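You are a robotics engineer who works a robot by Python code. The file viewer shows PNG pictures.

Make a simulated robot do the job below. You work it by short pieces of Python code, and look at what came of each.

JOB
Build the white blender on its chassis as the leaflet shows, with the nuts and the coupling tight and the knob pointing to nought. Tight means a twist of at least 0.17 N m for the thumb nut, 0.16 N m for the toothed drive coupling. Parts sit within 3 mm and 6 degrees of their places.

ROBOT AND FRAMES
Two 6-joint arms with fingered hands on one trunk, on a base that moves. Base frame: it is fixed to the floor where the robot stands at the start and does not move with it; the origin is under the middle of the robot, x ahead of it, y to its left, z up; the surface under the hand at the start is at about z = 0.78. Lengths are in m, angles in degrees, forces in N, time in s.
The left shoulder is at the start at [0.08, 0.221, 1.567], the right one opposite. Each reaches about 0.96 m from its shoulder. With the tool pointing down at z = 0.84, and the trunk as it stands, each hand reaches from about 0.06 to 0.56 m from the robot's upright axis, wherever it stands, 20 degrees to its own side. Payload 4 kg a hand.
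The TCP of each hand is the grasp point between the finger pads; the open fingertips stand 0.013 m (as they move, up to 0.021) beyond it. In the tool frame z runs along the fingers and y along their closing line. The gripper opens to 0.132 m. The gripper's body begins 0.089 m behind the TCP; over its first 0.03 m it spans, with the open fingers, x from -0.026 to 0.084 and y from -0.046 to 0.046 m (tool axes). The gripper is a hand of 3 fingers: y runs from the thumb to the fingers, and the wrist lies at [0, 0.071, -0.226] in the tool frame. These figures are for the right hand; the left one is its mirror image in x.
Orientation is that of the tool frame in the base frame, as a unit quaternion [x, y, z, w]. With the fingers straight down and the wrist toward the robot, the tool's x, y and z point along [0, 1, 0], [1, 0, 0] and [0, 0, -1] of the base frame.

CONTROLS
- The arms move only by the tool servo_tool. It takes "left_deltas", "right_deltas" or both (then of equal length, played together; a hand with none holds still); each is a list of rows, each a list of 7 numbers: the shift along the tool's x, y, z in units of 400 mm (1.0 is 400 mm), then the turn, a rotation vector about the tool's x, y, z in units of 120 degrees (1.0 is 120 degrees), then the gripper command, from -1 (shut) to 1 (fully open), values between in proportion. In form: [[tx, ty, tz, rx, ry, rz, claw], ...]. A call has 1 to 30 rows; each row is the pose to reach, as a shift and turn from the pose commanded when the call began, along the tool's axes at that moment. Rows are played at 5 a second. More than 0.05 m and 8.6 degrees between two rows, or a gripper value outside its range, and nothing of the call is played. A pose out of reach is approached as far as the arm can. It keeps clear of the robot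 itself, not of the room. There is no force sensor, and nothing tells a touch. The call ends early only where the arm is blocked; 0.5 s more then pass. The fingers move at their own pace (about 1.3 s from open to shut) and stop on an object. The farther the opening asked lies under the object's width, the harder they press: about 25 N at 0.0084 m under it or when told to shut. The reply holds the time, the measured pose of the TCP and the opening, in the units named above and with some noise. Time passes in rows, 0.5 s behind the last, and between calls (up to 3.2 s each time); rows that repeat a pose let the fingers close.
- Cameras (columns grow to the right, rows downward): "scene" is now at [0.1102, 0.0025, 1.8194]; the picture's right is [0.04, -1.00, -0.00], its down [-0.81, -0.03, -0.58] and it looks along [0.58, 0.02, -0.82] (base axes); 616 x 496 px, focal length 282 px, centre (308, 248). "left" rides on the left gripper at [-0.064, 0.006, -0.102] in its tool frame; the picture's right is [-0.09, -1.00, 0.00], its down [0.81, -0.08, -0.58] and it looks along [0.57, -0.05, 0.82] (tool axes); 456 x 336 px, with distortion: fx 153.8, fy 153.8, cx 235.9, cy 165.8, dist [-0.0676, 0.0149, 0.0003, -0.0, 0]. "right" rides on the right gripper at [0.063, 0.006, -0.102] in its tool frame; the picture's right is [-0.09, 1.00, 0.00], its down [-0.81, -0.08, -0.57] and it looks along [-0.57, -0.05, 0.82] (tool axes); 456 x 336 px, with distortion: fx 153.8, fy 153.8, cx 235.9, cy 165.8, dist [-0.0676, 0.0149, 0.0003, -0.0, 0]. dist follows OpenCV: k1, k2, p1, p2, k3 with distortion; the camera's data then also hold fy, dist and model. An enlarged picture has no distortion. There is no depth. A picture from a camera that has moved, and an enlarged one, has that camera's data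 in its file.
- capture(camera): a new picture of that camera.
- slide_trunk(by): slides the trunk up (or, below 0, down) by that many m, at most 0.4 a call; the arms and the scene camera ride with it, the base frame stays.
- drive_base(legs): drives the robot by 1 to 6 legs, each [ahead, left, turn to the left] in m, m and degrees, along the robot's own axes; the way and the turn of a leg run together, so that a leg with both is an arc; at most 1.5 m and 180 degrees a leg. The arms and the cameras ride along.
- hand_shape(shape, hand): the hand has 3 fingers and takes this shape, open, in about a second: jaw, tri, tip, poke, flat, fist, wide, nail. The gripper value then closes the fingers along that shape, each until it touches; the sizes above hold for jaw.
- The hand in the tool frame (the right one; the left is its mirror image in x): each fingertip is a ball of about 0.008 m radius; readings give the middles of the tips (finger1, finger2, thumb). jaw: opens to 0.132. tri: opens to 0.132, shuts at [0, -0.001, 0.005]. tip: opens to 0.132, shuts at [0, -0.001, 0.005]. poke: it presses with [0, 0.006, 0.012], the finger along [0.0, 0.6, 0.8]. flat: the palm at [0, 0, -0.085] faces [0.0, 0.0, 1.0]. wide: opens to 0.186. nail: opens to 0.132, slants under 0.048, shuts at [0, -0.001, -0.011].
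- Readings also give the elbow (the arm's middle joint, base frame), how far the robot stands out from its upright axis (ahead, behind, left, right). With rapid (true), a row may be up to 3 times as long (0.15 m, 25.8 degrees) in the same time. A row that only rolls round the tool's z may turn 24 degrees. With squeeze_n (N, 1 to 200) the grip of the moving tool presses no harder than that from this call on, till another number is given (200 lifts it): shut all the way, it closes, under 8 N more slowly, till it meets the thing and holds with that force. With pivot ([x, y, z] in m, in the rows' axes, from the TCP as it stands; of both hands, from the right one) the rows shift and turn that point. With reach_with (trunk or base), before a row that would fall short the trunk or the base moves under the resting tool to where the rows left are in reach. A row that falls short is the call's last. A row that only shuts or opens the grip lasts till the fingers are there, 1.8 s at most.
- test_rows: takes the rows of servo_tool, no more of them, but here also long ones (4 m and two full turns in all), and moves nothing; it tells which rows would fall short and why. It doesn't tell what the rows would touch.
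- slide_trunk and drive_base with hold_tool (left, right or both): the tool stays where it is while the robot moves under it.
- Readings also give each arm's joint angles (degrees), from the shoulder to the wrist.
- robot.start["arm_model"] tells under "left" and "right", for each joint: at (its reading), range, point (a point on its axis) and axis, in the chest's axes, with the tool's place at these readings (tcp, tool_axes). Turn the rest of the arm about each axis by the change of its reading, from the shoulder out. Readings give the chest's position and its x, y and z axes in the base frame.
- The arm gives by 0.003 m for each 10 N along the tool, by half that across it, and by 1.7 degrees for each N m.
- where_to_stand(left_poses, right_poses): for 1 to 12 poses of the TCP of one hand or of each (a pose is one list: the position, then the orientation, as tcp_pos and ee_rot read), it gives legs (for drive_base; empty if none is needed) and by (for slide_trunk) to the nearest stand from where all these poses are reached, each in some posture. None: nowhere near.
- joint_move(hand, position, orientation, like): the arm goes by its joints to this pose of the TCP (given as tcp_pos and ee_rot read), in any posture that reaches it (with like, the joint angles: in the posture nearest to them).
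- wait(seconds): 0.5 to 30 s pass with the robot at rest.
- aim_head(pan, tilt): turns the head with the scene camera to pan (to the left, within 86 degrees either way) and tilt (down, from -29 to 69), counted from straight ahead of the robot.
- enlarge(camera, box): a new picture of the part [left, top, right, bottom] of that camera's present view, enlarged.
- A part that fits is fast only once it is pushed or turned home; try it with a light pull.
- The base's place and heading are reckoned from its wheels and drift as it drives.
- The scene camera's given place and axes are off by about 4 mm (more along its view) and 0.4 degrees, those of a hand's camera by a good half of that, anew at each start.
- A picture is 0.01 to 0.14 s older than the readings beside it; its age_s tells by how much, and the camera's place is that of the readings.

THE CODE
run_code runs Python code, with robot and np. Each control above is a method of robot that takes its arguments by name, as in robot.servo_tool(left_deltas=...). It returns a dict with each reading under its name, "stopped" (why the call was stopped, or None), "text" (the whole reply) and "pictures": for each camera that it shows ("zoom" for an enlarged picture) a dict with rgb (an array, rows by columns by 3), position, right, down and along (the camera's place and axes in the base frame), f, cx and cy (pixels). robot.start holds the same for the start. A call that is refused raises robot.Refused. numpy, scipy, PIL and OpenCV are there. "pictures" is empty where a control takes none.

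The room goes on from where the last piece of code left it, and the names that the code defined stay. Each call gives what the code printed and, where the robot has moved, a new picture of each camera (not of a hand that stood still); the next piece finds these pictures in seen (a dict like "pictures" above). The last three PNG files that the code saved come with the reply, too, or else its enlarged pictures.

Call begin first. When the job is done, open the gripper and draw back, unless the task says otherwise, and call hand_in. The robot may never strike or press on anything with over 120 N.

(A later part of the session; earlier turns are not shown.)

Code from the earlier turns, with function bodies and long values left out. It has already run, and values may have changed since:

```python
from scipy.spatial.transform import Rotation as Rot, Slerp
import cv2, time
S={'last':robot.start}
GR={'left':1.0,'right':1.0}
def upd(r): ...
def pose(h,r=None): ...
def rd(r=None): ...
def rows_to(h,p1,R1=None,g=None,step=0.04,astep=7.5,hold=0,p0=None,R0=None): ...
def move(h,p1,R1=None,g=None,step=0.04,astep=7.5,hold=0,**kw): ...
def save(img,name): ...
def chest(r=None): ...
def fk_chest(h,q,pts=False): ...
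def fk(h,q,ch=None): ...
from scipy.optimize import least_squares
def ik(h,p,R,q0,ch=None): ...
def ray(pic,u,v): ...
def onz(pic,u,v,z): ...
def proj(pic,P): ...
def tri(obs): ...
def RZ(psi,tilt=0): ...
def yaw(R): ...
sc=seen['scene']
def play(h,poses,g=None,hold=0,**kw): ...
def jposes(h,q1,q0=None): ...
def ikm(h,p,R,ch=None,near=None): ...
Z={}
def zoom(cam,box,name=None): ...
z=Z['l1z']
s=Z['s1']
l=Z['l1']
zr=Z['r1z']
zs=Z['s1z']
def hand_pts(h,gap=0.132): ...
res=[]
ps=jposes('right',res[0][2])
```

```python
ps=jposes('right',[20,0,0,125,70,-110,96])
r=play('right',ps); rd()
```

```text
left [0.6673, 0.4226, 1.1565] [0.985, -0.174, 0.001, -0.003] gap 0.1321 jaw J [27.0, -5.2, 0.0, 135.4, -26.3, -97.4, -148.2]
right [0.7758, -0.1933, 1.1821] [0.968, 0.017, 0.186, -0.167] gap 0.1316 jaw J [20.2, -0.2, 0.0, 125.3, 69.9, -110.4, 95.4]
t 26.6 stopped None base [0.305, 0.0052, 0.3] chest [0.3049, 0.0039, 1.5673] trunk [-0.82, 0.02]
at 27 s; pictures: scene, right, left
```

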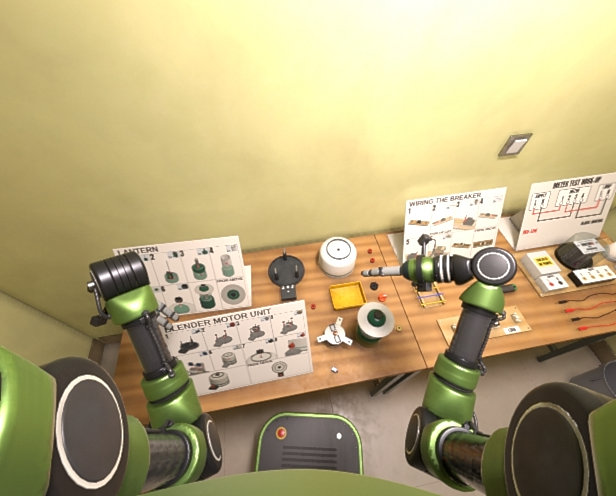

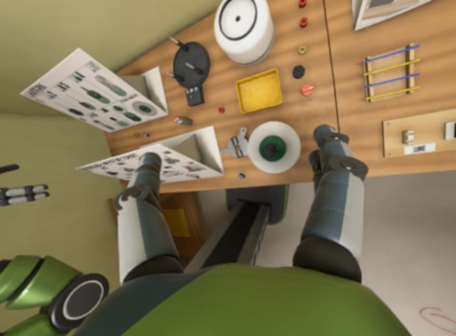

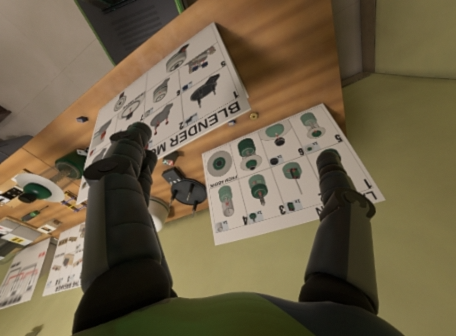

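```python
rr=seen['right']; Z['r2']=rr
print('column foot',onz(rr,238,201,0.25),onz(rr,268,205,0.25),'base',onz(rr,226,200,0.25),onz(rr,288,205,0.25))
s=seen['scene']; print('base',onz(s,256,455,0.25),onz(s,364,455,0.25))
t0=time.time(); zoom('right',[120,90,220,164],'r2z'); print(time.time()-t0)
zoom('left',[215,95,275,139],'l2z')
from scipy.spatial import cKDTree
def quad(a,b,c,d,ds=0.006):
    a,b,c,d=map(np.array,(a,b,c,d)); n=int(np.linalg.norm(b-a)/ds)+2; m=int(np.linalg.norm(d-a)/ds)+2
    u,v=np.meshgrid(np.linspace(0,1,n),np.linspace(0,1,m)); u=u.reshape(-1,1); v=v.reshape(-1,1)
    return (a*(1-u)+b*u)*(1-v)+(d*(1-u)+c*u)*v
def cyl(c,r,z0,z1,ds=0.005):
    L=[]
    for z in np.linspace(z0,z1,int((z1-z0)/ds)+2):
        a=np.linspace(0,2*np.pi,int(2*np.pi*r/ds)+4); L.append(np.c_[c[0]+r*np.cos(a),c[1]+r*np.sin(a),a*0+z])
    for q in np.arange(0,r,ds):
        a=np.linspace(0,2*np.pi,int(2*np.pi*q/ds)+2); L.append(np.c_[c[0]+q*np.cos(a),c[1]+q*np.sin(a),a*0+z1])
    return np.vstack(L)
OB={}
def setob(n,P): OB[n]=cKDTree(P)
setob('leafB',quad([0.52,0.415,0.78],[0.62,-0.006,0.78],[0.775,0.031,1.042],[0.674,0.445,1.042]))
setob('leafL',quad([0.777,0.673,0.78],[0.85,0.248,0.78],[1.006,0.273,1.042],[0.94,0.70,1.04]))
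setob('lantern',np.vstack([cyl([0.765,-0.205],0.05,0.78,0.93),cyl([0.765,-0.205],0.07,0.92,0.94),cyl([0.765,-0.205],0.035,0.94,0.985)]))
setob('cover',cyl([1.07,-0.09],0.085,0.78,0.885))
setob('box',cyl([0.85,0.12],0.025,0.78,0.85))
a=onz(s,402,268,0.78); b=onz(s,494,259,0.78); c=onz(s,506,187,1.04); d=onz(s,405,199,1.04); print(a,b,c,d)
setob('leafW',quad(a,b,c,d))
print('back edge',onz(s,375,234,0.78),onz(s,260,248,0.78))
def spheres(h,q,ch=None,gap=0.06,tips=True):
    p,R,P=fk(h,q,ch); L=[]
    for t in np.linspace(0,1,8): L.append((P[1]+(P[3]-P[1])*t,0.065,'upper'))
    d=P[5]-P[4]; d/=np.linalg.norm(d)
    for t in np.arange(0.03,0.35,0.02): L.append((P[5]-d*t,0.052 if t>0.18 else 0.042,'fore'))
    for i,(c,r) in enumerate(hand_pts(h,gap)):
        if tips or i>1: L.append((p+R.apply(c),r,'hand%d'%i))
    return L
def clear(h,q,ch=None,gap=0.06,skip=(),tips=True):
    L=spheres(h,q,ch,gap,tips); C=np.array([l[0] for l in L]); rad=np.array([l[1] for l in L]); best=(9,)
    for n,T in OB.items():
        if n in skip: continue
        d=T.query(C)[0]-rad; i=d.argmin()
        if d[i]<best[0]: best=(round(float(d[i]),3),n,L[i][2])
    return best
```

```text
column foot [0.2265 0.1353 0.25  ] [ 0.238  -0.1007  0.25  ] base [0.2156 0.2393 0.25  ] [ 0.2649 -0.2407  0.25  ]
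base [0.3775 0.2385 0.25  ] [ 0.3976 -0.2458  0.25  ]
1.037971019744873
[ 1.0606 -0.3725  0.78  ] [ 1.1241 -0.7846  0.78  ] [ 1.298  -0.7531  1.04  ] [ 1.2131 -0.337   1.04  ]
back edge [ 1.2434 -0.2742  0.78  ] [1.1407 0.2541 0.78  ]
at 27 s; pictures: 029_zoom.png, 030_zoom.png
```

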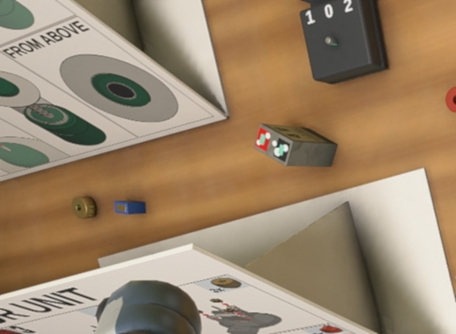

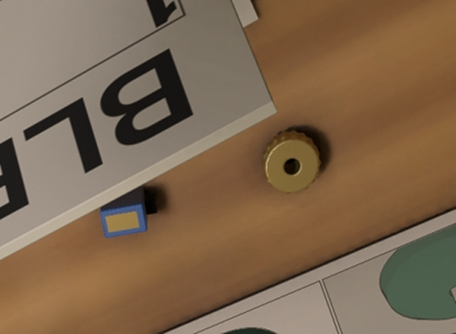

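```python
def grip(h,g,n=1,**kw):
    GR[h]=g
    return upd(robot.servo_tool(**{h+'_deltas':[[0,0,0,0,0,0,float(g)]]*n},**kw))
ims=[]
for sh in('tri','tip','nail','jaw'):
    r=upd(robot.hand_shape(shape=sh,hand='right')); print(sh,r['right_finger_gap'],r['right_fingertips'])
    row=[]
    for g in(-0.4,-0.7,-1):
        r=grip('right',g,2); print('  ',g,r['right_finger_gap'],r['right_fingertips'])
        if g>-1: pass
        row.append(r['pictures']['right']['rgb'] if 'right' in r['pictures'] else robot.capture(camera='right')['pictures']['right']['rgb'])
    ims.append(np.hstack(row))
save(np.vstack(ims),'shapes.png')
```

```text
tri 0.1316 [[0.0116, 0.0743, 0.0048], [-0.0117, 0.0743, 0.0045], [-0.0003, -0.0753, 0.0037]]
   -0.4 0.0367 [[0.0123, 0.0271, 0.0046], [-0.0122, 0.0274, 0.005], [-0.0002, -0.026, 0.0043]]
   -0.7 0.0195 [[0.0116, 0.0169, 0.0046], [-0.0121, 0.0164, 0.0048], [0.0004, -0.0182, 0.0033]]
   -1 0.0 [[0.0116, 0.001, 0.0036], [-0.0118, 0.0005, 0.0047], [-0.0001, -0.0019, 0.002]]
tip 0.1322 [[0.0113, 0.0648, 0.0082], [-0.012, 0.0651, 0.0092], [-0.0003, -0.071, 0.0069]]
   -0.4 0.0398 [[0.0119, 0.0269, 0.0049], [-0.0123, 0.0272, 0.005], [0.0001, -0.028, 0.0044]]
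   -0.7 0.0207 [[0.0119, 0.017, 0.0051], [-0.0118, 0.0167, 0.0054], [-0.0002, -0.0182, 0.004]]
   -1 0.0 [[0.0123, 0.0019, 0.0042], [-0.0116, 0.0022, 0.004], [-0.0004, -0.0012, 0.0014]]
nail 0.1308 [[0.0124, 0.0687, 0.0069], [-0.0123, 0.0693, 0.0065], [0.0004, -0.0674, 0.0066]]
   -0.4 0.0393 [[0.0127, 0.0276, -0.01], [-0.0126, 0.0276, -0.0109], [0.0001, -0.0293, -0.0121]]
   -0.7 0.0188 [[0.0121, 0.0171, -0.0113], [-0.0113, 0.0171, -0.0115], [-0.0003, -0.0172, -0.0124]]
   -1 0.0 [[0.0118, 0.0035, -0.0127], [-0.0117, 0.0033, -0.0117], [0.0004, -0.0007, -0.0152]]
jaw 0.1299 [[0.0125, 0.0661, 0.0076], [-0.012, 0.0655, 0.0074], [-0.0003, -0.0722, 0.0046]]
   -0.4 0.0389 [[0.0117, 0.0274, 0.0052], [-0.0122, 0.0269, 0.0049], [0.0005, -0.0284, 0.0043]]
   -0.7 0.0203 [[0.0123, 0.0174, 0.0044], [-0.0121, 0.0178, 0.005], [-0.0005, -0.0189, 0.0044]]
   -1 0.0 [[0.0122, 0.0014, 0.0043], [-0.0121, 0.0009, 0.0042], [0.0003, -0.0018, -0.0003]]
at 52 s; pictures: scene, right, shapes.png
```

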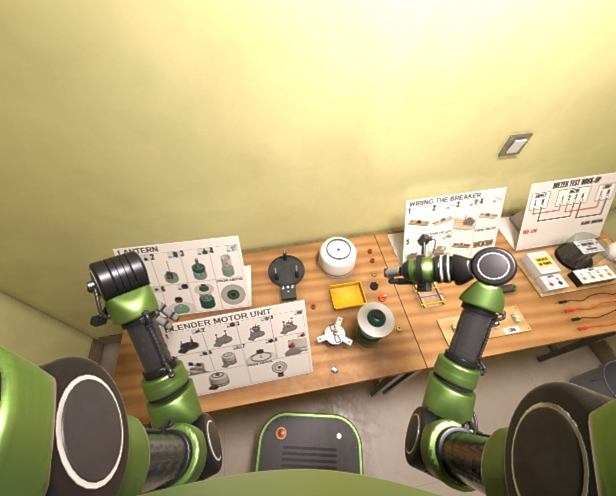

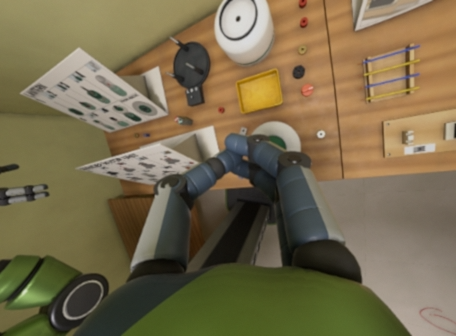

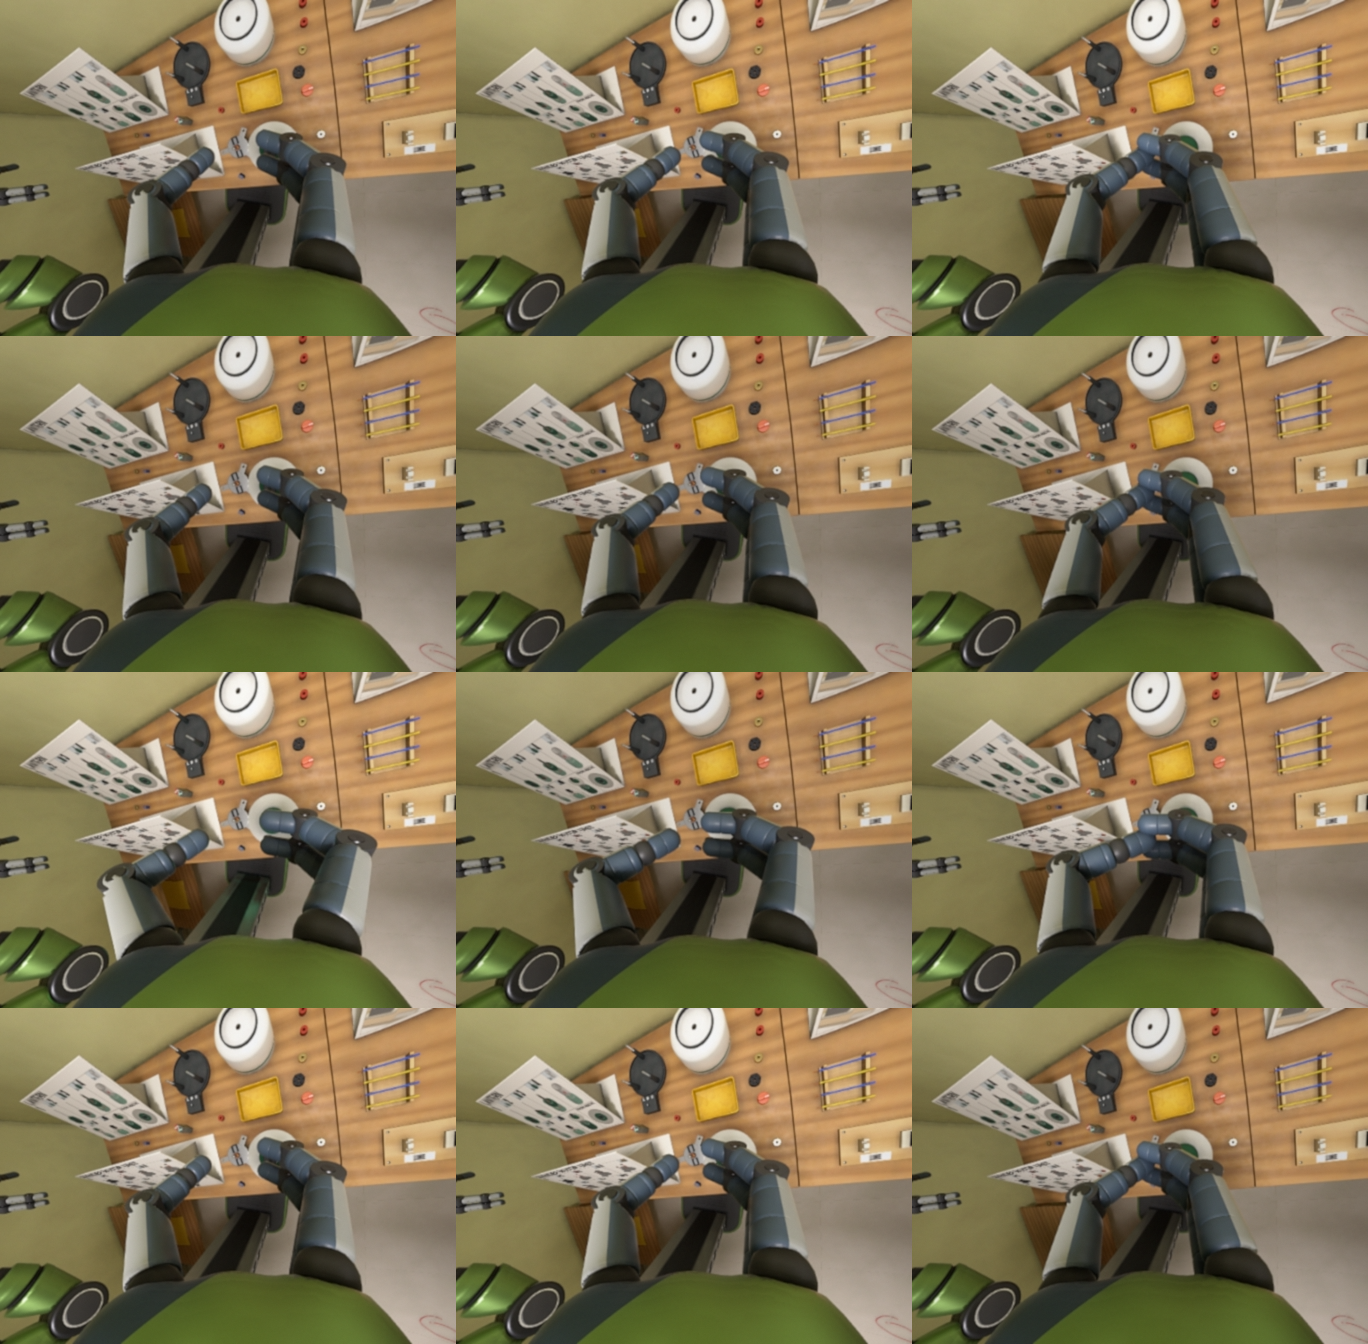

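```python
def CH(x,y,hd,z): return np.array([x,y,z]),Rot.from_euler('z',hd,degrees=True).as_matrix()
seeds={1:[0,30,0,60,35,-100,100],-1:[0,30,0,60,-35,-100,-100]}
def iks(h,p,R,ch):
    best=None
    for s in([0,30,0,60,0,-100,0],seeds[1],seeds[-1]):
        q,e=ik(h,np.array(p,float),R,s,ch)
        if best is None or e<best[1]: best=(q,e)
        if e<0.5: break
    return best
for bx,by,bz in[(0.305,0.005,1.5),(0.35,0.05,1.55),(0.40,0.05,1.58),(0.45,0.05,1.58),(0.5,0.05,1.58)]:
    ch=CH(bx,by,0,bz); print('base',bx,by,bz)
    for n,p in(('brush2',[0.767,0.386,0.795]),('nut3',[0.762,0.459,0.793])):
        out=[]
        for psi in(-80,-45,-15,15,45,75,100):
            q,e=iks('left',p,RZ(psi),ch)
            out.append((psi,clear('left',q,ch,0.04)) if e<0.5 else (psi,None))
        print('  ',n,out)
```

```text
base 0.305 0.005 1.5
   brush2 [(-80, (-0.035, 'leafB', 'fore')), (-45, (-0.032, 'leafB', 'fore')), (-15, (-0.019, 'leafB', 'fore')), (15, (-0.013, 'leafB', 'fore')), (45, (-0.016, 'leafB', 'fore')), (75, (-0.029, 'leafB', 'fore')), (100, (-0.04, 'leafB', 'fore'))]
   nut3 [(-80, (-0.039, 'leafB', 'fore')), (-45, (-0.026, 'leafB', 'fore')), (-15, (-0.008, 'leafB', 'fore')), (15, (0.003, 'leafL', 'hand0')), (45, (0.002, 'leafB', 'fore')), (75, (-0.014, 'leafB', 'fore')), (100, (-0.021, 'leafB', 'fore'))]
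base 0.35 0.05 1.55
   brush2 [(-80, (-0.034, 'leafB', 'fore')), (-45, (-0.018, 'leafB', 'fore')), (-15, (-0.005, 'leafB', 'fore')), (15, (0.002, 'leafB', 'fore')), (45, (-0.004, 'leafB', 'fore')), (75, (-0.018, 'leafB', 'fore')), (100, (-0.03, 'leafB', 'fore'))]
   nut3 [(-80, (-0.032, 'leafB', 'fore')), (-45, (-0.012, 'leafB', 'fore')), (-15, (0.005, 'leafL', 'hand0')), (15, (0.003, 'leafL', 'hand0')), (45, (0.007, 'leafL', 'hand0')), (75, (-0.003, 'leafB', 'fore')), (100, (-0.012, 'leafB', 'fore'))]
base 0.4 0.05 1.58
   brush2 [(-80, (-0.029, 'leafB', 'fore')), (-45, (-0.01, 'leafB', 'fore')), (-15, (0.004, 'leafB', 'fore')), (15, (0.01, 'leafL', 'hand0')), (45, (0.005, 'leafB', 'fore')), (75, (-0.009, 'leafB', 'fore')), (100, (-0.023, 'leafB', 'fore'))]
   nut3 [(-80, (-0.025, 'leafB', 'fore')), (-45, (-0.003, 'leafB', 'fore')), (-15, (0.005, 'leafL', 'hand0')), (15, (0.003, 'leafL', 'hand0')), (45, (0.007, 'leafL', 'hand0')), (75, (0.006, 'leafB', 'fore')), (100, (-0.007, 'leafB', 'fore'))]
base 0.45 0.05 1.58
   brush2 [(-80, (-0.029, 'leafB', 'fore')), (-45, (-0.012, 'leafB', 'fore')), (-15, (-0.0, 'leafB', 'fore')), (15, (0.006, 'leafB', 'fore')), (45, (0.002, 'leafB', 'fore')), (75, (-0.01, 'leafB', 'fore')), (100, (-0.023, 'leafB', 'fore'))]
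   nut3 [(-80, (-0.025, 'leafB', 'fore')), (-45, (-0.006, 'leafB', 'fore')), (-15, (0.005, 'leafL', 'hand0')), (15, (0.003, 'leafL', 'hand0')), (45, (0.007, 'leafL', 'hand0')), (75, (0.003, 'leafB', 'fore')), (100, (-0.012, 'leafB', 'fore'))]
base 0.5 0.05 1.58
   brush2 [(-80, (-0.027, 'leafB', 'fore')), (-45, (-0.011, 'leafB', 'fore')), (-15, (-0.0, 'leafB', 'fore')), (15, (0.005, 'leafB', 'fore')), (45, (0.002, 'leafB', 'fore')), (75, (-0.007, 'leafB', 'fore')), (100, (-0.02, 'leafB', 'fore'))]
   nut3 [(-80, (-0.023, 'leafB', 'fore')), (-45, (-0.005, 'leafB', 'fore')), (-15, (0.005, 'leafL', 'hand0')), (15, (0.003, 'leafL', 'hand0')), (45, (0.007, 'leafL', 'hand0')), (75, (0.004, 'leafB', 'fore')), (100, (-0.009, 'leafB', 'fore'))]
at 52 s; pictures: none, as the robot has not moved
```

```python
def yawrange(h,p,ch,skip=(),gap=0.04,st=15):
    out=[]
    for sgn in(1,-1):
        q=None
        for a in range(0,181,st):
            psi=sgn*a
            if q is None: qq,e=iks(h,p,RZ(psi),ch)
            else:
                qq,e=ik(h,np.array(p,float),RZ(psi),q,ch)
            if e<0.5: q=qq; out.append((psi,int(1000*clear(h,qq,ch,gap,skip)[0])))
    return sorted(set(out))
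T={'studB':[1.081,0.134,0.87],'studR':[0.99,0.075,0.87],'studL':[0.977,0.158,0.87],'red2':[1.143,-0.24,0.793],'red1':[0.87,0.0,0.793],'nut2':[0.785,-0.316,0.793],'brush1':[0.635,-0.078,0.797],'knob':[0.9,-0.27,0.795]}
for bz in(1.55,1.43):
    ch=CH(0.51,0.07,0,bz); print(bz)
    for n,p in T.items(): print(' ',n,yawrange('right',p,ch,st=20))
```

```text
1.55
  studB [(-140, 83), (-120, 80), (-100, 76), (-80, 76), (140, 50), (160, 67), (180, 78)]
  studR [(-140, 62), (-120, 56), (-100, 45), (-80, 38), (-60, 36), (-40, 40), (-20, 49), (0, 61), (20, 75), (40, 79), (60, 66), (80, 55), (100, 48), (120, 45), (140, 38), (160, 41), (180, 43)]
  studL [(-120, 42), (-100, 50), (-80, 50), (-60, 52), (-40, 56), (-20, 36), (0, 23)]
  red2 []
  red1 [(-140, 29), (-120, 50), (-100, 41), (-80, 38), (-60, 42), (-40, 51), (-20, 52), (0, 42), (20, 40), (40, 28), (60, 12), (80, -4), (100, -18), (120, -26), (140, -25), (160, -23), (180, -16)]
  nut2 [(-180, -7), (-160, -2), (-140, -2), (-120, -2), (-100, -2), (-80, -2), (-60, -2), (-40, -2), (-20, -9), (0, -20), (20, -21), (40, -14), (60, -19), (80, -22), (100, -25), (120, -23)]
  brush1 [(-180, 52), (-160, 38), (-120, 26), (-100, 24), (-80, 27), (-60, 29), (-40, 22), (-20, 18), (0, 29), (20, 34), (40, 25), (60, 19), (80, 14), (100, 17), (120, 26), (140, 34), (160, 43), (180, 52)]
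  knob [(-180, 7), (-160, 18), (-140, 24), (-120, 31), (-100, 33), (-80, 33), (-60, 33), (-40, 33), (-20, 33), (0, 33), (20, 27), (40, 8), (60, -2), (80, -2), (100, 9), (120, 14), (140, 0)]
1.43
  studB [(-140, 20), (-120, 32), (-100, 41), (-80, 49), (-60, 57), (-40, 71), (-20, 92), (0, 101), (60, 85)]
  studR [(-140, 35), (-120, 42), (-100, 45), (-80, 38), (-60, 36), (-40, 40), (100, -15), (120, -20), (140, -19), (160, -7), (180, 7)]
  studL [(-120, -6), (-100, 4), (-80, 11), (-60, 13), (-40, 13), (120, -27), (140, -31), (160, -33), (180, -34)]
  red2 [(-180, 8), (-160, 13), (-140, 24), (-120, 32), (-100, 9), (80, 24), (100, 16), (120, 14), (140, 16), (160, 9)]
  red1 [(-140, 29), (-120, 43), (-100, 34), (-80, 28), (-60, 22), (-40, 26), (100, -14), (120, -20), (140, -21), (160, -23), (180, -16)]
  nut2 [(-180, -7), (-160, -2), (-140, -2), (-120, -2), (40, -14), (60, -19), (80, -22), (100, -25), (120, -23)]
  brush1 [(-160, 38), (-120, 26), (-100, 24), (-80, 27), (-60, 29), (-40, 22), (-20, 18), (120, 26), (140, 34), (160, 43), (180, 52)]
  knob [(-180, -6), (-160, -6), (-140, -5), (-120, -8), (-100, -15), (-80, -17), (40, -18), (60, -19), (80, -15), (100, -8), (120, -7), (140, -6)]
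at 52 s; pictures: none, as the robot has not moved
```

```python
r=upd(robot.drive_base(legs=[[0.205,0.055,0]])); rd()
r=upd(robot.aim_head(pan=0,tilt=66)); 
r=grip('right',1.0,2)
```

```text
left [0.8734, 0.4785, 1.1568] [0.984, -0.176, 0.002, -0.002] gap 0.1321 jaw J [27.1, -5.2, 0.0, 135.5, -26.3, -97.4, -148.3]
right [0.9809, -0.1372, 1.1841] [0.968, 0.017, 0.186, -0.168] gap 0.0 jaw J [20.2, -0.2, 0.0, 125.4, 69.9, -110.4, 95.4]
t 54.2 stopped None base [0.5105, 0.0582, -0.0] chest [0.5097, 0.0584, 1.5663] trunk [-0.82, 0.02]
at 56 s; pictures: scene, right, left
```

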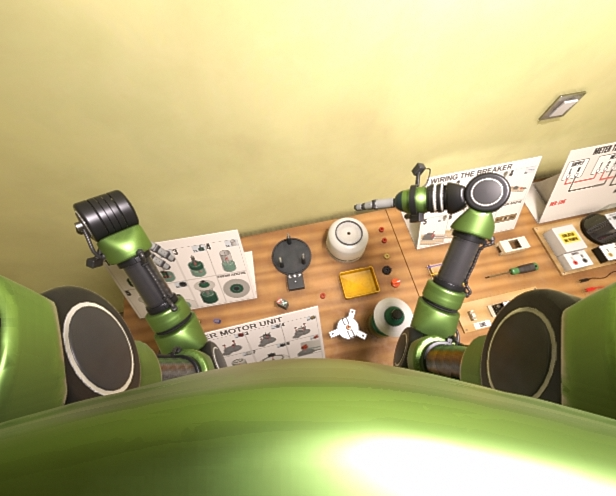

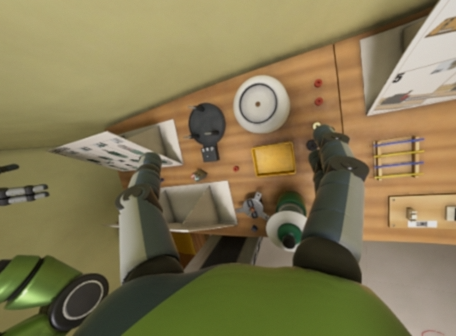

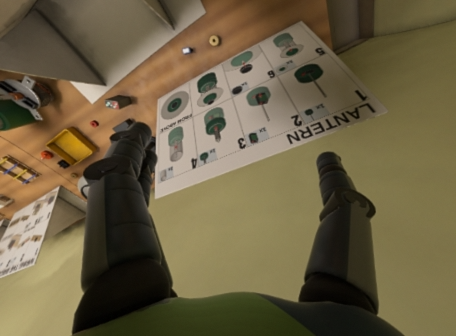

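```python
def lin(p0,R0,p1,R1,step=0.03,astep=7.0):
    rv=(R0.inv()*R1).as_rotvec(); p1=np.array(p1,float)
    n=int(max(1,np.ceil(np.linalg.norm(p1-p0)/step),np.ceil(np.degrees(np.linalg.norm(rv))/astep)))
    return [(p0+(p1-p0)*k/n,R0*Rot.from_rotvec(rv*k/n)) for k in range(1,n+1)]
def check(h,ps,skip=(),gap=None,tips=True):
    q=np.array(S['last'][h+'_joint angles'],float); worst=(9,); emax=0; jump=0
    off=pose(h)[0]-fk(h,q)[0]
    gap=(GR[h]+1)*0.066 if gap is None else gap
    for p,R in ps:
        q1,e=ik(h,p-off,R,q); emax=max(emax,e); jump=max(jump,np.abs(q1-q).max()); q=q1
        c=clear(h,q,None,gap,skip,tips)
        if c[0]<worst[0]: worst=c
    return worst,round(float(emax),1),round(float(jump)),q.round()
def go(h,way,g=None,step=0.03,astep=7.0,minc=0.01,skip=(),hold=0,dry=False,tips=True,quiet=False,**kw):
    "way: list of (p, R or psi or None)"
    p0,R0=pose(h); ps=[]
    for p,R in way:
        if R is None: R=R0
        elif not isinstance(R,Rot): R=RZ(R)
        p=np.array(p0 if p is None else p,float)
        ps+=lin(p0,R0,p,R,step,astep); p0,R0=p,R
    gap=(max(GR[h],-1 if g is None else g)+1)*0.066
    c=check(h,ps,skip,max(gap,0.02),tips)
    if not quiet or c[0][0]<minc or c[1]>1: print('check',c)
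    if dry: return
    if c[0][0]<minc or c[1]>1: raise Exception('path not clear')
    return play(h,ps,g,hold,**kw)
def zat(cam,P,w=76,name=None,pic=None):
    "zoom round 3D point P"
    pic=pic or robot.capture(camera=cam)['pictures'][cam]
    u,v=proj(pic,np.array(P,float))[0]; H,W=pic['rgb'].shape[:2]; hh=w*H/W
    l=min(max(u-w/2,0),W-w); t=min(max(v-hh/2,0),H-hh)
    return zoom(cam,[l,t,l+w,t+hh],name)
r=go('right',[([0.97,-0.02,1.12],-75),([0.98,0.09,1.0],-79)],g=0.0)
rd()
zat('right',[1.0,0.115,0.83],170,'c1')
zat('scene',[0.9,-0.1,0.8],150,'s2')
```

```text
check ((0.094, 'leafL', 'hand1'), 3.6, 6, array([-24.,  10.,   0.,  91.,  39., -89., 107.]))
Traceback (most recent call last):
  File "code22", line 35, in <module>
    r=go('right',[([0.97,-0.02,1.12],-75),([0.98,0.09,1.0],-79)],g=0.0)
  File "code22", line 27, in go
    if c[0][0]<minc or c[1]>1: raise Exception('path not clear')
                               ^^^^^^^^^^^^^^^^^^^^^^^^^^^^^^^^^
Exception: path not clear
at 56 s; pictures: none, as the robot has not moved
```

```python
r=go('right',[([0.97,-0.02,1.07],-80),([0.98,0.09,1.0],-79)],g=0.0)
rd()
zat('right',[1.0,0.115,0.83],170,'c1')
zat('scene',[0.9,-0.1,0.8],150,'s2')
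```

```text
check ((0.094, 'leafL', 'hand1'), 0.0, 5, array([-24.,  10.,   0.,  91.,  39., -89., 107.]))
left [0.8761, 0.479, 1.1556] [0.984, -0.176, 0.002, -0.002] gap 0.1321 jaw J [27.0, -5.2, 0.0, 135.5, -26.3, -97.4, -148.3]
right [0.9803, 0.0917, 1.001] [0.996, 0.092, 0.001, 0.001] gap 0.0655 jaw J [-24.7, 9.5, 0.0, 90.9, 38.5, -89.0, 107.3]
t 59.1 stopped None base [0.5104, 0.0582, -0.0] chest [0.5126, 0.0608, 1.5665] trunk [-0.82, 0.02]
at 59 s; pictures: scene, right, 066_zoom.png, 068_zoom.png
```

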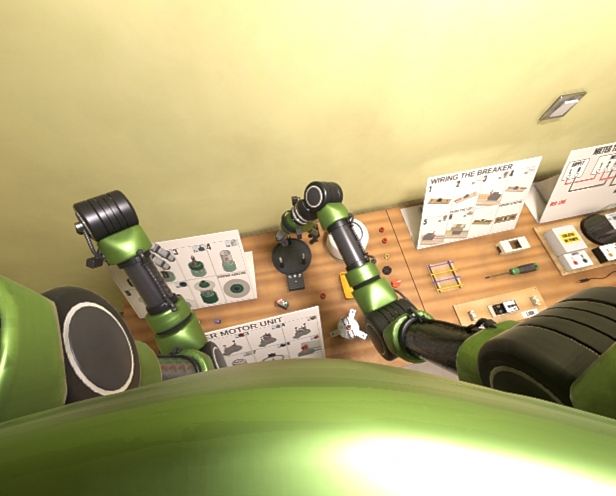

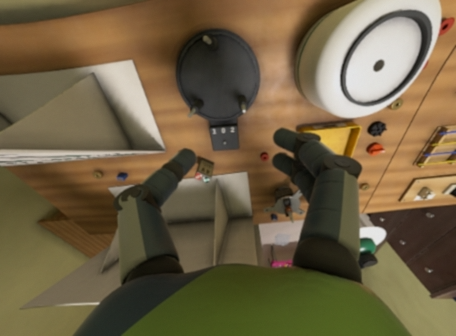

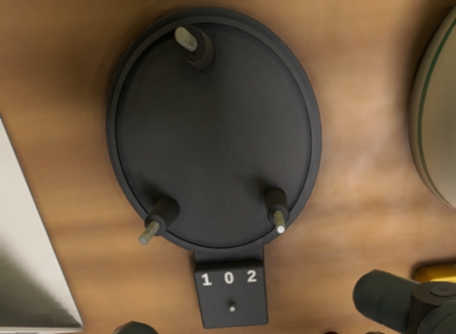

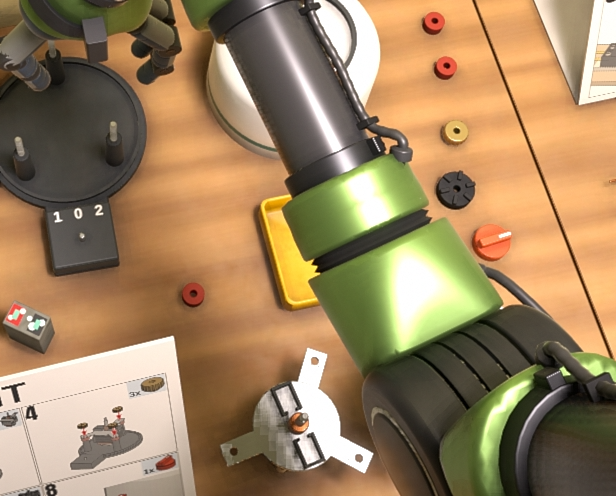

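```python
def Tcam(pic): return np.array(pic['position']),np.stack([pic['right'],pic['down'],pic['along']],1)
L=[];TP=[]
for i in range(8):
    r=robot.capture(camera='right'); pic=r['pictures']['right']; L.append(np.r_[pic['position'],pic['right'],pic['along']])
    if 'right_tcp_pos' in r: TP.append(r['right_tcp_pos']+r['right_ee_rot'])
print(np.array(L)); print(np.array(TP)); print(r.keys())
z=zat('right',[0.935,0.11,0.805],76,'d0'); print({k:v for k,v in z.items() if k!='rgb'})
for i in range(3):
    r=upd(robot.wait(seconds=0.5)); print(r['right_tcp_pos'],r['right_ee_rot'],robot.capture(camera='right')['pictures']['right']['position'])
```

```text
[[ 1.0428  0.0993  1.1033  0.0922 -0.9957  0.0013 -0.5719 -0.054  -0.8185]
 [ 1.0428  0.0993  1.1033  0.0922 -0.9957  0.0013 -0.5719 -0.054  -0.8185]
 [ 1.0428  0.0993  1.1033  0.0922 -0.9957  0.0013 -0.5719 -0.054  -0.8185]
 [ 1.0428  0.0993  1.1033  0.0922 -0.9957  0.0013 -0.5719 -0.054  -0.8185]
 [ 1.0428  0.0993  1.1033  0.0922 -0.9957  0.0013 -0.5719 -0.054  -0.8185]
 [ 1.0428  0.0993  1.1033  0.0922 -0.9957  0.0013 -0.5719 -0.054  -0.8185]
 [ 1.0428  0.0993  1.1033  0.0922 -0.9957  0.0013 -0.5719 -0.054  -0.8185]
 [ 1.0428  0.0993  1.1033  0.0922 -0.9957  0.0013 -0.5719 -0.054  -0.8185]]
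[]
dict_keys(['stopped', 'text', 'taken', 'pictures'])
{'position': array([1.0428, 0.0993, 1.1033]), 'right': array([ 0.0922, -0.9957,  0.0013]), 'down': array([-0.8151, -0.0746,  0.5744]), 'along': array([-0.5719, -0.054 , -0.8185]), 'f': 893.4, 'cx': 293.0, 'cy': 414.1, 'age_s': 0.027}
[0.9799, 0.0928, 1.0008] [0.995, 0.097, 0.0, 0.002] [1.0431 0.1008 1.103 ]
[0.9799, 0.0927, 1.001] [0.995, 0.097, 0.0, 0.002] [1.043  0.1008 1.1032]
[0.9799, 0.0928, 1.001] [0.995, 0.097, 0.0, 0.002] [1.0431 0.1008 1.1032]
at 61 s; pictures: scene, 079_zoom.png
```

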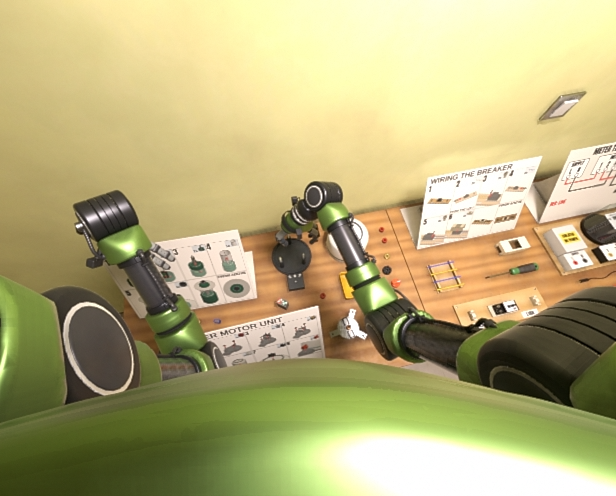

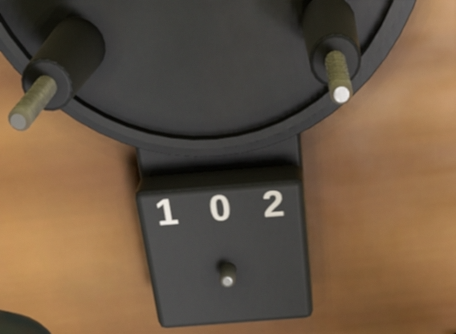

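```python
def rest(t=0.6): return upd(robot.wait(seconds=t))
def RT(psi,tx=0,ty=0): return RZ(psi)*Rot.from_euler('xy',[tx,ty],degrees=True)
CAL={'right':[],'left':[]}
D0=np.array([0.935,0.11,0.805])
def calshot(h,targets):
    r=rest(0.8); pic=robot.capture(camera=h)['pictures'][h]
    CAL[h].append(dict(pose=pose(h),pic=pic,z=[zat(h,P,76,pic=pic) for P in targets]))
poses=[([0.98,0.09,1.0],RT(-79)),([0.95,0.10,0.93],RT(-79)),([0.93,0.07,0.93],RT(-115)),([0.96,0.09,0.95],RT(-90,0,15)),([0.93,0.09,0.95],RT(-70,12,-12)),
       ([0.95,0.12,0.94],RT(-40)),([0.95,0.09,0.93],RT(0)),([0.95,0.12,0.95],RT(20,-10,10)),([0.96,0.10,0.93],RT(55)),([0.99,0.09,0.94],RT(90)),([1.0,0.07,0.98],RT(70,0,-12))]
setob('chassis',np.vstack([cyl([1.016,0.122],0.08,0.78,0.795)]+[cyl(c,0.008,0.79,0.875) for c in([1.081,0.134],[0.99,0.075],[0.977,0.158])]))
for p,R in poses:
    try:
        go('right',[(p,R)],g=0.3,minc=0.012); calshot('right',[D0])
    except Exception as e: print('skip',p,e)
def mosaic(ims,nc,name,scale=1):
    ims=[np.asarray(i) for i in ims]
    while len(ims)%nc: ims.append(ims[0]*0)
    M=np.vstack([np.hstack(ims[i:i+nc]) for i in range(0,len(ims),nc)])
    if scale!=1: M=cv2.resize(M,None,fx=scale,fy=scale,interpolation=cv2.INTER_AREA if scale<1 else cv2.INTER_CUBIC)
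    save(M,name)
mosaic([c['z'][0]['rgb'] for c in CAL['right']],4,'cal.png',0.75)
```

```text
check ((0.102, 'chassis', 'hand0'), 0.0, 0, array([-24.,   9.,   0.,  91.,  39., -89., 107.]))
check ((0.04, 'chassis', 'hand0'), 0.0, 3, array([-27.,   6.,   0.,  83.,  39., -79., 102.]))
check ((0.046, 'chassis', 'hand0'), 0.0, 7, array([-28.,  -4.,   0.,  95.,  27., -60., 136.]))
check ((0.055, 'chassis', 'hand1'), 0.0, 6, array([-30.,  -3.,   0.,  96.,  31., -63., 108.]))
check ((0.058, 'chassis', 'hand0'), 0.0, 6, array([-21.,  11.,   0.,  76.,  53., -95.,  98.]))
check ((0.038, 'chassis', 'hand0'), 0.0, 4, array([ -30.,   15.,    0.,   73.,   38., -102.,   73.]))
check ((0.024, 'chassis', 'hand0'), 14.2, 6, array([ -31.,   19.,    0.,   65.,   22., -115.,   36.]))
skip [0.95, 0.09, 0.93] path not clear
check ((0.041, 'chassis', 'hand0'), 10.4, 7, array([ -32.,   13.,    0.,   77.,   17., -115.,   14.]))
skip [0.95, 0.12, 0.95] path not clear
check ((0.016, 'chassis', 'hand0'), 27.9, 8, array([ -38.,   24.,    0.,   56.,  -13., -115.,  -21.]))
skip [0.96, 0.1, 0.93] path not clear
check ((0.034, 'chassis', 'hand0'), 26.6, 13, array([ -39.,   22.,    0.,   63.,  -32., -110.,  -56.]))
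skip [0.99, 0.09, 0.94] path not clear
check ((0.043, 'chassis', 'hand0'), 44.4, 8, array([ -38.,   16.,    0.,   76.,  -33., -115.,  -37.]))
skip [1.0, 0.07, 0.98] path not clear
at 76 s; pictures: scene, right, cal.png
```

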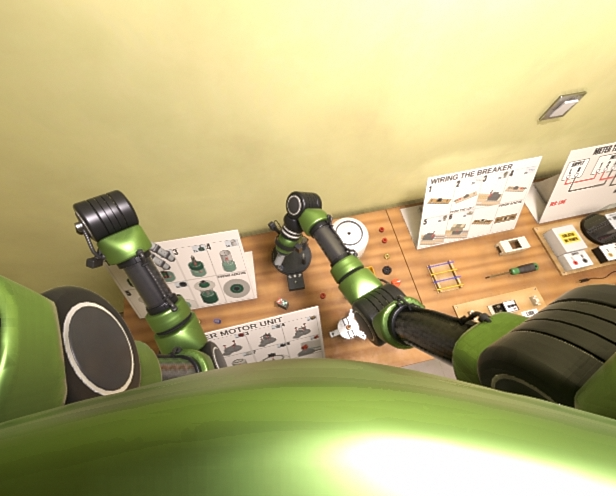

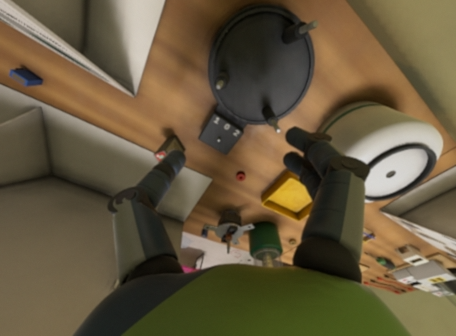

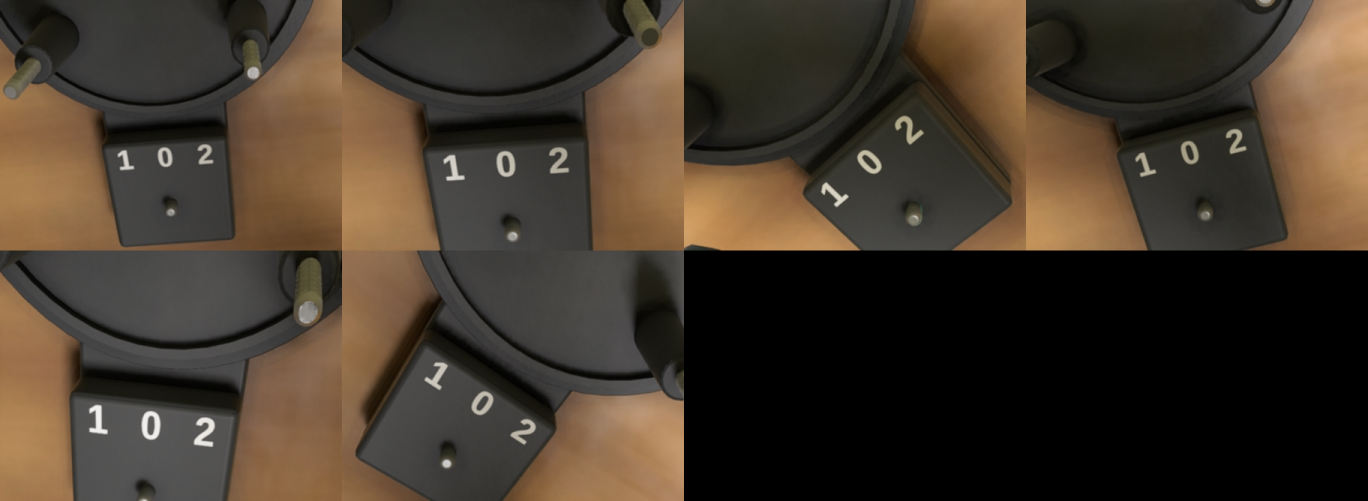

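```python
poses=[([0.96,0.10,0.94],RT(0,-10)),([0.96,0.11,0.95],RT(30,-16,8)),([0.96,0.10,0.94],RT(65,-10)),([0.98,0.09,0.94],RT(100)),([0.99,0.08,0.98],RT(110,0,-12)),([0.95,0.08,0.95],RT(125,0,10))]
for p,R in poses:
    try:
        go('right',[(p,R)],g=0.3,minc=0.012); calshot('right',[D0])
    except Exception as e: print('skip',p,e)
mosaic([c['z'][0]['rgb'] for c in CAL['right'][6:]],3,'cal.png',0.75)
```

```text
check ((0.041, 'chassis', 'hand0'), 0.0, 6, array([ -33.,   15.,    0.,   74.,   18., -114.,   37.]))
check ((0.055, 'chassis', 'hand0'), 3.5, 7, array([ -32.,   12.,    0.,   80.,    9., -115.,    2.]))
skip [0.96, 0.11, 0.95] path not clear
check ((0.045, 'chassis', 'hand0'), 14.6, 7, array([ -37.,   15.,    0.,   74.,  -15., -115.,  -32.]))
skip [0.96, 0.1, 0.94] path not clear
check ((0.039, 'chassis', 'hand0'), 21.4, 7, array([ -40.,   19.,    0.,   68.,  -35., -106.,  -64.]))
skip [0.98, 0.09, 0.94] path not clear
check ((0.053, 'chassis', 'hand0'), 21.7, 7, array([-41.,   9.,   0.,  87., -42., -99., -70.]))
skip [0.99, 0.08, 0.98] path not clear
check ((0.035, 'chassis', 'hand0'), 30.8, 8, array([ -42.,   15.,    0.,   74.,  -39., -102.,  -90.]))
skip [0.95, 0.08, 0.95] path not clear
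at 78 s; pictures: scene, right, cal.png
```

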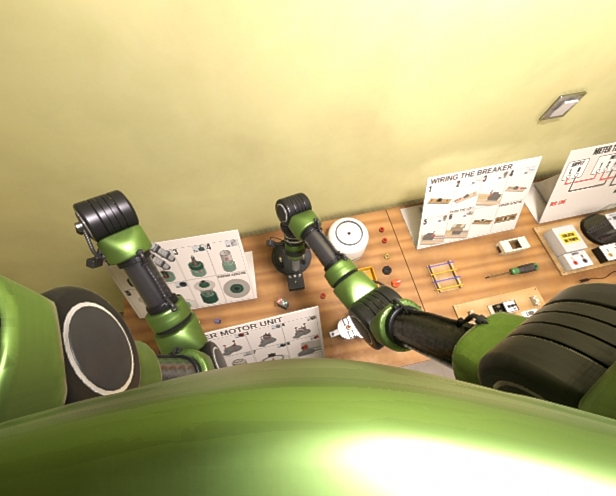

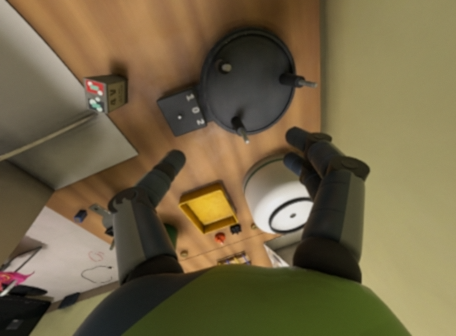

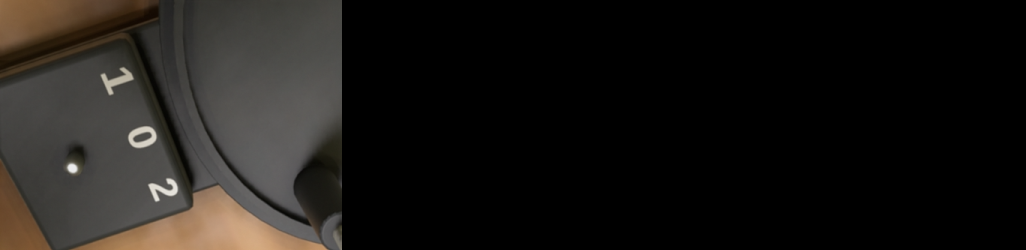

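```python
poses=[([0.97,0.11,0.94],RT(30,-22,5)),([0.97,0.11,0.94],RT(65,-20)),([0.98,0.09,0.94],RT(100,-3)),([0.99,0.08,0.98],RT(115,0,-12)),([0.96,0.08,0.95],RT(130,0,10))]
for p,R in poses:
    try:
        go('right',[(p,R)],g=0.3,minc=0.012); calshot('right',[D0])
    except Exception as e: print('skip',p,e)
mosaic([c['z'][0]['rgb'] for c in CAL['right'][6:]],3,'cal.png',0.75)
```

```text
check ((0.055, 'chassis', 'hand0'), 0.0, 7, array([ -33.,   10.,    0.,   81.,    6., -109.,    3.]))
check ((0.044, 'chassis', 'hand1'), 0.0, 6, array([ -35.,   12.,    0.,   79.,  -10., -108.,  -32.]))
check ((0.043, 'chassis', 'hand0'), 0.0, 6, array([ -39.,   18.,    0.,   70.,  -33., -105.,  -65.]))
check ((0.057, 'chassis', 'hand0'), 0.0, 6, array([-41.,   8.,   0.,  88., -42., -96., -74.]))
check ((0.066, 'chassis', 'hand1'), 0.0, 6, array([-42.,  16.,   0.,  74., -40., -99., -95.]))
at 90 s; pictures: scene, right, cal.png
```

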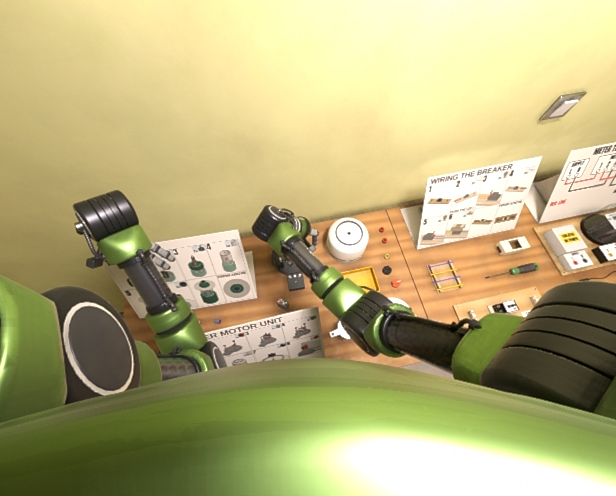

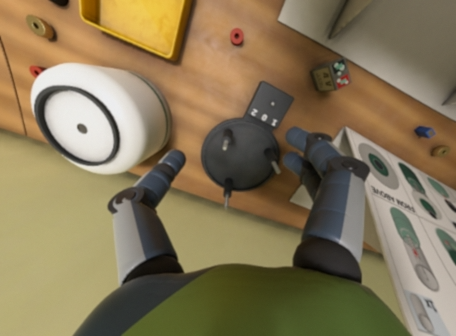

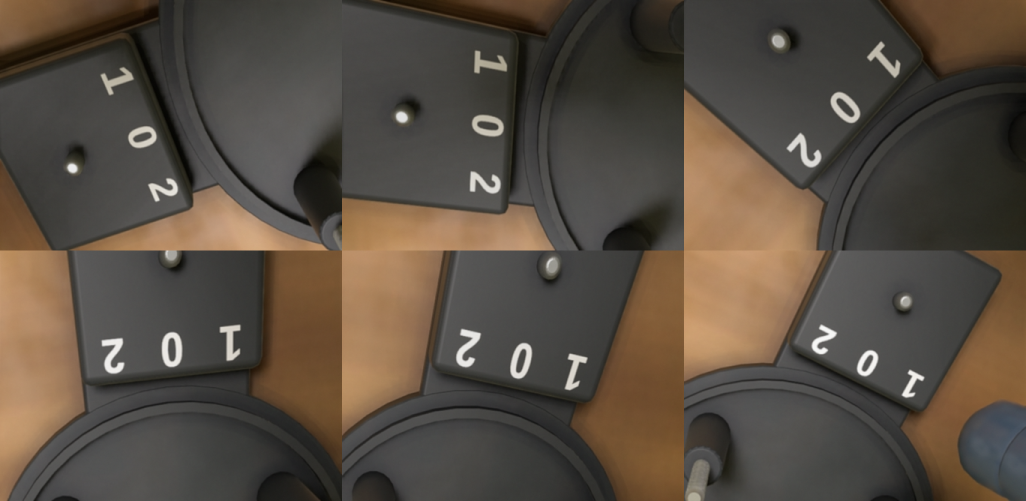

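```python
def digits(z,guess):
    g=z['rgb'].astype(float).min(2); bg=cv2.medianBlur(g.astype('uint8'),41).astype(float)
    m=((g-bg)>45).astype('uint8'); n,lab,st,ce=cv2.connectedComponentsWithStats(m)
    out=[]
    for G in guess:
        uv=proj(z,G)[0]; c=[(np.linalg.norm(ce[i]-uv),i) for i in range(1,n) if st[i,4]>100]
        d,i=min(c); mk=cv2.dilate((lab==i).astype('uint8'),np.ones((5,5)))>0
        pk=np.percentile((g-bg)[lab==i],70); w=np.clip((g-bg)/pk,0,1)*mk; w[w<0.15]=0
        yy,xx=np.mgrid[:g.shape[0],:g.shape[1]]
        out.append(((w*xx).sum()/w.sum(),(w*yy).sum()/w.sum()))
    return np.array(out)
C=CAL['right']
G=[tri([(C[0]['z'][0],*a),(C[9]['z'][0],*b)]) for a,b in[((167,212),(309,125)),((220,208),(229,132)),((274,204),(150,138))]]; print(G)
G=np.array([g[0] for g in G])
for c in C: c['uv']=digits(c['z'][0],G)
def corr(pic,x):
    p,M=Tcam(pic); U,_,Vt=np.linalg.svd(M); M=U@Vt
    M2=M@Rot.from_rotvec(x[3:6]).as_matrix(); q=dict(pic); q['position']=p+M@x[:3]; q['right'],q['down'],q['along']=M2.T; return q
def calfit(C,G):
    def f(x):
        X=x[6:].reshape(-1,3); return np.concatenate([(proj(corr(c['z'][0],x),X)-c['uv']).ravel() for c in C])
    s=least_squares(f,np.r_[np.zeros(6),G.ravel()],x_scale=0.001)
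    cov=np.linalg.inv(s.jac.T@s.jac)*np.mean(s.fun**2)
    print('dt mm',s.x[:3]*1000,'dr deg',np.degrees(s.x[3:6]),'sd',np.sqrt(np.diag(cov))[:6]*1000); print(s.x[6:].reshape(-1,3)); print(s.fun.reshape(len(C),-1).round(1))
    return s.x
x=calfit(C,G)
```

```text
[(array([0.9232, 0.1284, 0.8167]), [2.2, 2.2]), (array([0.9261, 0.1105, 0.8164]), [2.3, 2.3]), (array([0.9287, 0.0926, 0.8157]), [2.2, 2.2])]
dt mm [ 0.028   0.1375 -6.4265] dr deg [-0.1312  0.2773  0.336 ] sd [1.4049 1.0433 0.7417 4.1944 5.0313 3.2278]
[[0.9209 0.1301 0.81  ]
 [0.9246 0.1116 0.8101]
 [0.9276 0.0929 0.8101]]
[[ 1.3 -2.6  1.2 -2.8  1.  -2.9]
 [-1.   2.5 -0.9  2.6 -0.8  2.4]
 [-1.6 -0.4 -1.8 -0.3 -1.9 -0.2]
 [ 1.8  3.3  1.7  3.3  1.7  3.4]
 [-1.4 -0.9 -1.3 -1.  -1.2 -0.8]
 [ 3.8 -0.9  3.8 -0.8  3.6 -0.7]
 [-0.7  2.4 -0.8  2.1 -0.9  1.8]
 [-0.3 -3.8 -0.2 -3.3 -0.  -2.9]
 [-1.4 -1.6 -1.5 -1.5 -1.6 -1.5]
 [ 2.6  4.4  2.5  4.3  2.3  4.2]
 [-2.2  0.7 -2.1  0.6 -2.1  0.7]
 [-0.1 -3.8  0.1 -3.7  0.2 -3.8]]
at 90 s; pictures: none, as the robot has not moved
```

```python
for c in C:
    p,R=c['pose']; pc,M=Tcam(c['pic']); print(R.inv().apply(pc-p), (R.inv().as_matrix()@M)[:,2], c['z'][0]['f'],c['z'][0]['cx'],c['z'][0]['cy'],c['z'][0]['age_s'], np.abs(np.array(c['z'][0]['along'])-c['pic']['along']).max())
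for c in C: c['q']=ikm('right',*c['pose'],near=[-30,10,0,80,30*np.sign(-yaw(c['pose'][1])+30),-100,-(yaw(c['pose'][1])-30)])[0]
def fit2(mode):
    def f(x):
        X=x[6:15].reshape(-1,3); out=[]
        for c in C:
            pic=corr(c['z'][0],x)
            if 'f' in mode: pic['f']=pic['f']*(1+x[15])
            if 'j' in mode:
                dq=np.zeros(7); dq[[3,4,5]]=np.degrees(x[16:19])
                p0,R0,_=fk('right',c['q']); p1,R1,_=fk('right',c['q']+dq); D=R1*R0.inv()
                pic['position']=p1+D.apply(pic['position']-p0)
                for k in('right','down','along'): pic[k]=D.apply(pic[k])
            out.append((proj(pic,X)-c['uv']).ravel())
        return np.r_[np.concatenate(out),x[15:]*10]
    s=least_squares(f,np.r_[np.zeros(6),G.ravel(),np.zeros(4)],x_scale=0.001)
    print(mode,'rms',np.sqrt(np.mean(s.fun**2)),s.x[:3]*1000,np.degrees(s.x[3:6]),s.x[9:12],s.x[15],np.degrees(s.x[16:])); print(s.fun[:-4].reshape(len(C),-1)[:,2:4].round(1).T)
for m in('','f','j','fj'): fit2(m)
```

```text
[ 0.0634  0.0046 -0.1034] [-0.5743 -0.0543  0.8169] 893.4 298.8 414.1 0.034 0.0
[ 0.0636  0.0058 -0.101 ] [-0.5741 -0.0524  0.8171] 893.4 281.0 431.8 0.044 0.0
[ 0.0619  0.0057 -0.1038] [-0.5725 -0.0522  0.8182] 886.5 375.8 424.8 0.037 0.0
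[ 0.0645  0.004  -0.1023] [-0.573  -0.0537  0.8178] 907.5 269.5 279.4 0.047 0.0
[ 0.064   0.0074 -0.1023] [-0.5738 -0.0544  0.8171] 853.4 186.6 657.9 0.054 0.0
[ 0.0635  0.0052 -0.1022] [-0.5722 -0.0544  0.8183] 894.7 239.4 432.0 0.027 0.0
[ 0.0647  0.0068 -0.1029] [-0.5714 -0.0518  0.819 ] 871.6 421.1 503.1 0.037 0.0
[ 0.0637  0.0067 -0.1025] [-0.5724 -0.0522  0.8183] 866.3 554.0 462.7 0.046 0.0
[ 0.0644  0.0073 -0.1023] [-0.5742 -0.0534  0.8169] 849.6 498.2 577.2 0.022 0.0
[ 0.0643  0.0064 -0.1015] [-0.5708 -0.0533  0.8193] 852.1 163.3 657.4 0.048 0.0
[ 0.0626  0.0077 -0.1039] [-0.5702 -0.0544  0.8197] 811.1 58.7 801.8 0.042 0.0
[ 0.0627  0.0067 -0.1034] [-0.5734 -0.0547  0.8175] 887.8 78.8 431.3 0.053 0.0
 rms 2.13645963308047 [ 0.028   0.1375 -6.4265] [-0.1312  0.2773  0.336 ] [0.9246 0.1116 0.8101] 0.0 [0. 0. 0.]
[[ 1.2 -0.9 -1.8  1.7 -1.3  3.8 -0.8 -0.2 -1.5  2.5 -2.1  0.1]
 [-2.8  2.6 -0.3  3.3 -1.  -0.8  2.1 -3.3 -1.5  4.3  0.6 -3.7]]
f rms 2.036105882374583 [-0.3945 -1.2379  1.0759] [-0.5026  0.3749  0.4188] [0.9246 0.1118 0.8094] -0.03953340066033932 [0. 0. 0.]
[[ 1.5 -1.  -1.2  1.7 -1.8  3.7 -0.2  0.3 -1.7  2.8 -2.  -1.4]
 [-2.1  2.7  0.3  2.7 -1.1 -0.9  2.1 -3.3 -2.1  4.  -0.5 -2.3]]
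j rms 2.032116398192392 [ 1.0465  0.1221 -4.8847] [0.0648 0.0298 0.2211] [0.924  0.1125 0.8125] 3.3776307373600238e-21 [ 0.525   0.1647 -0.658 ]
[[ 0.1 -0.7 -2.1  2.3 -0.7  3.1 -0.8  0.5 -1.2  1.7 -2.2  0.4]
 [-3.   3.  -1.2  3.9 -0.5 -0.1  0.8 -3.6 -0.6  3.8  0.  -3.1]]
fj rms 1.8450393660088191 [ 0.5151 -0.9786  5.456 ] [-0.36    0.2141  0.4344] [0.9202 0.1102 0.8095] -0.05786431470263407 [-0.0087  0.1552 -0.8164]
[[ 0.6 -0.6 -2.1  1.9 -0.2  2.6 -0.2  1.7 -1.2  1.6 -2.3 -1.4]
 [-2.2  3.3  0.3  3.3 -0.5 -0.4  0.4 -3.4 -1.1  3.  -1.3 -1.5]]
at 90 s; pictures: none, as the robot has not moved
```

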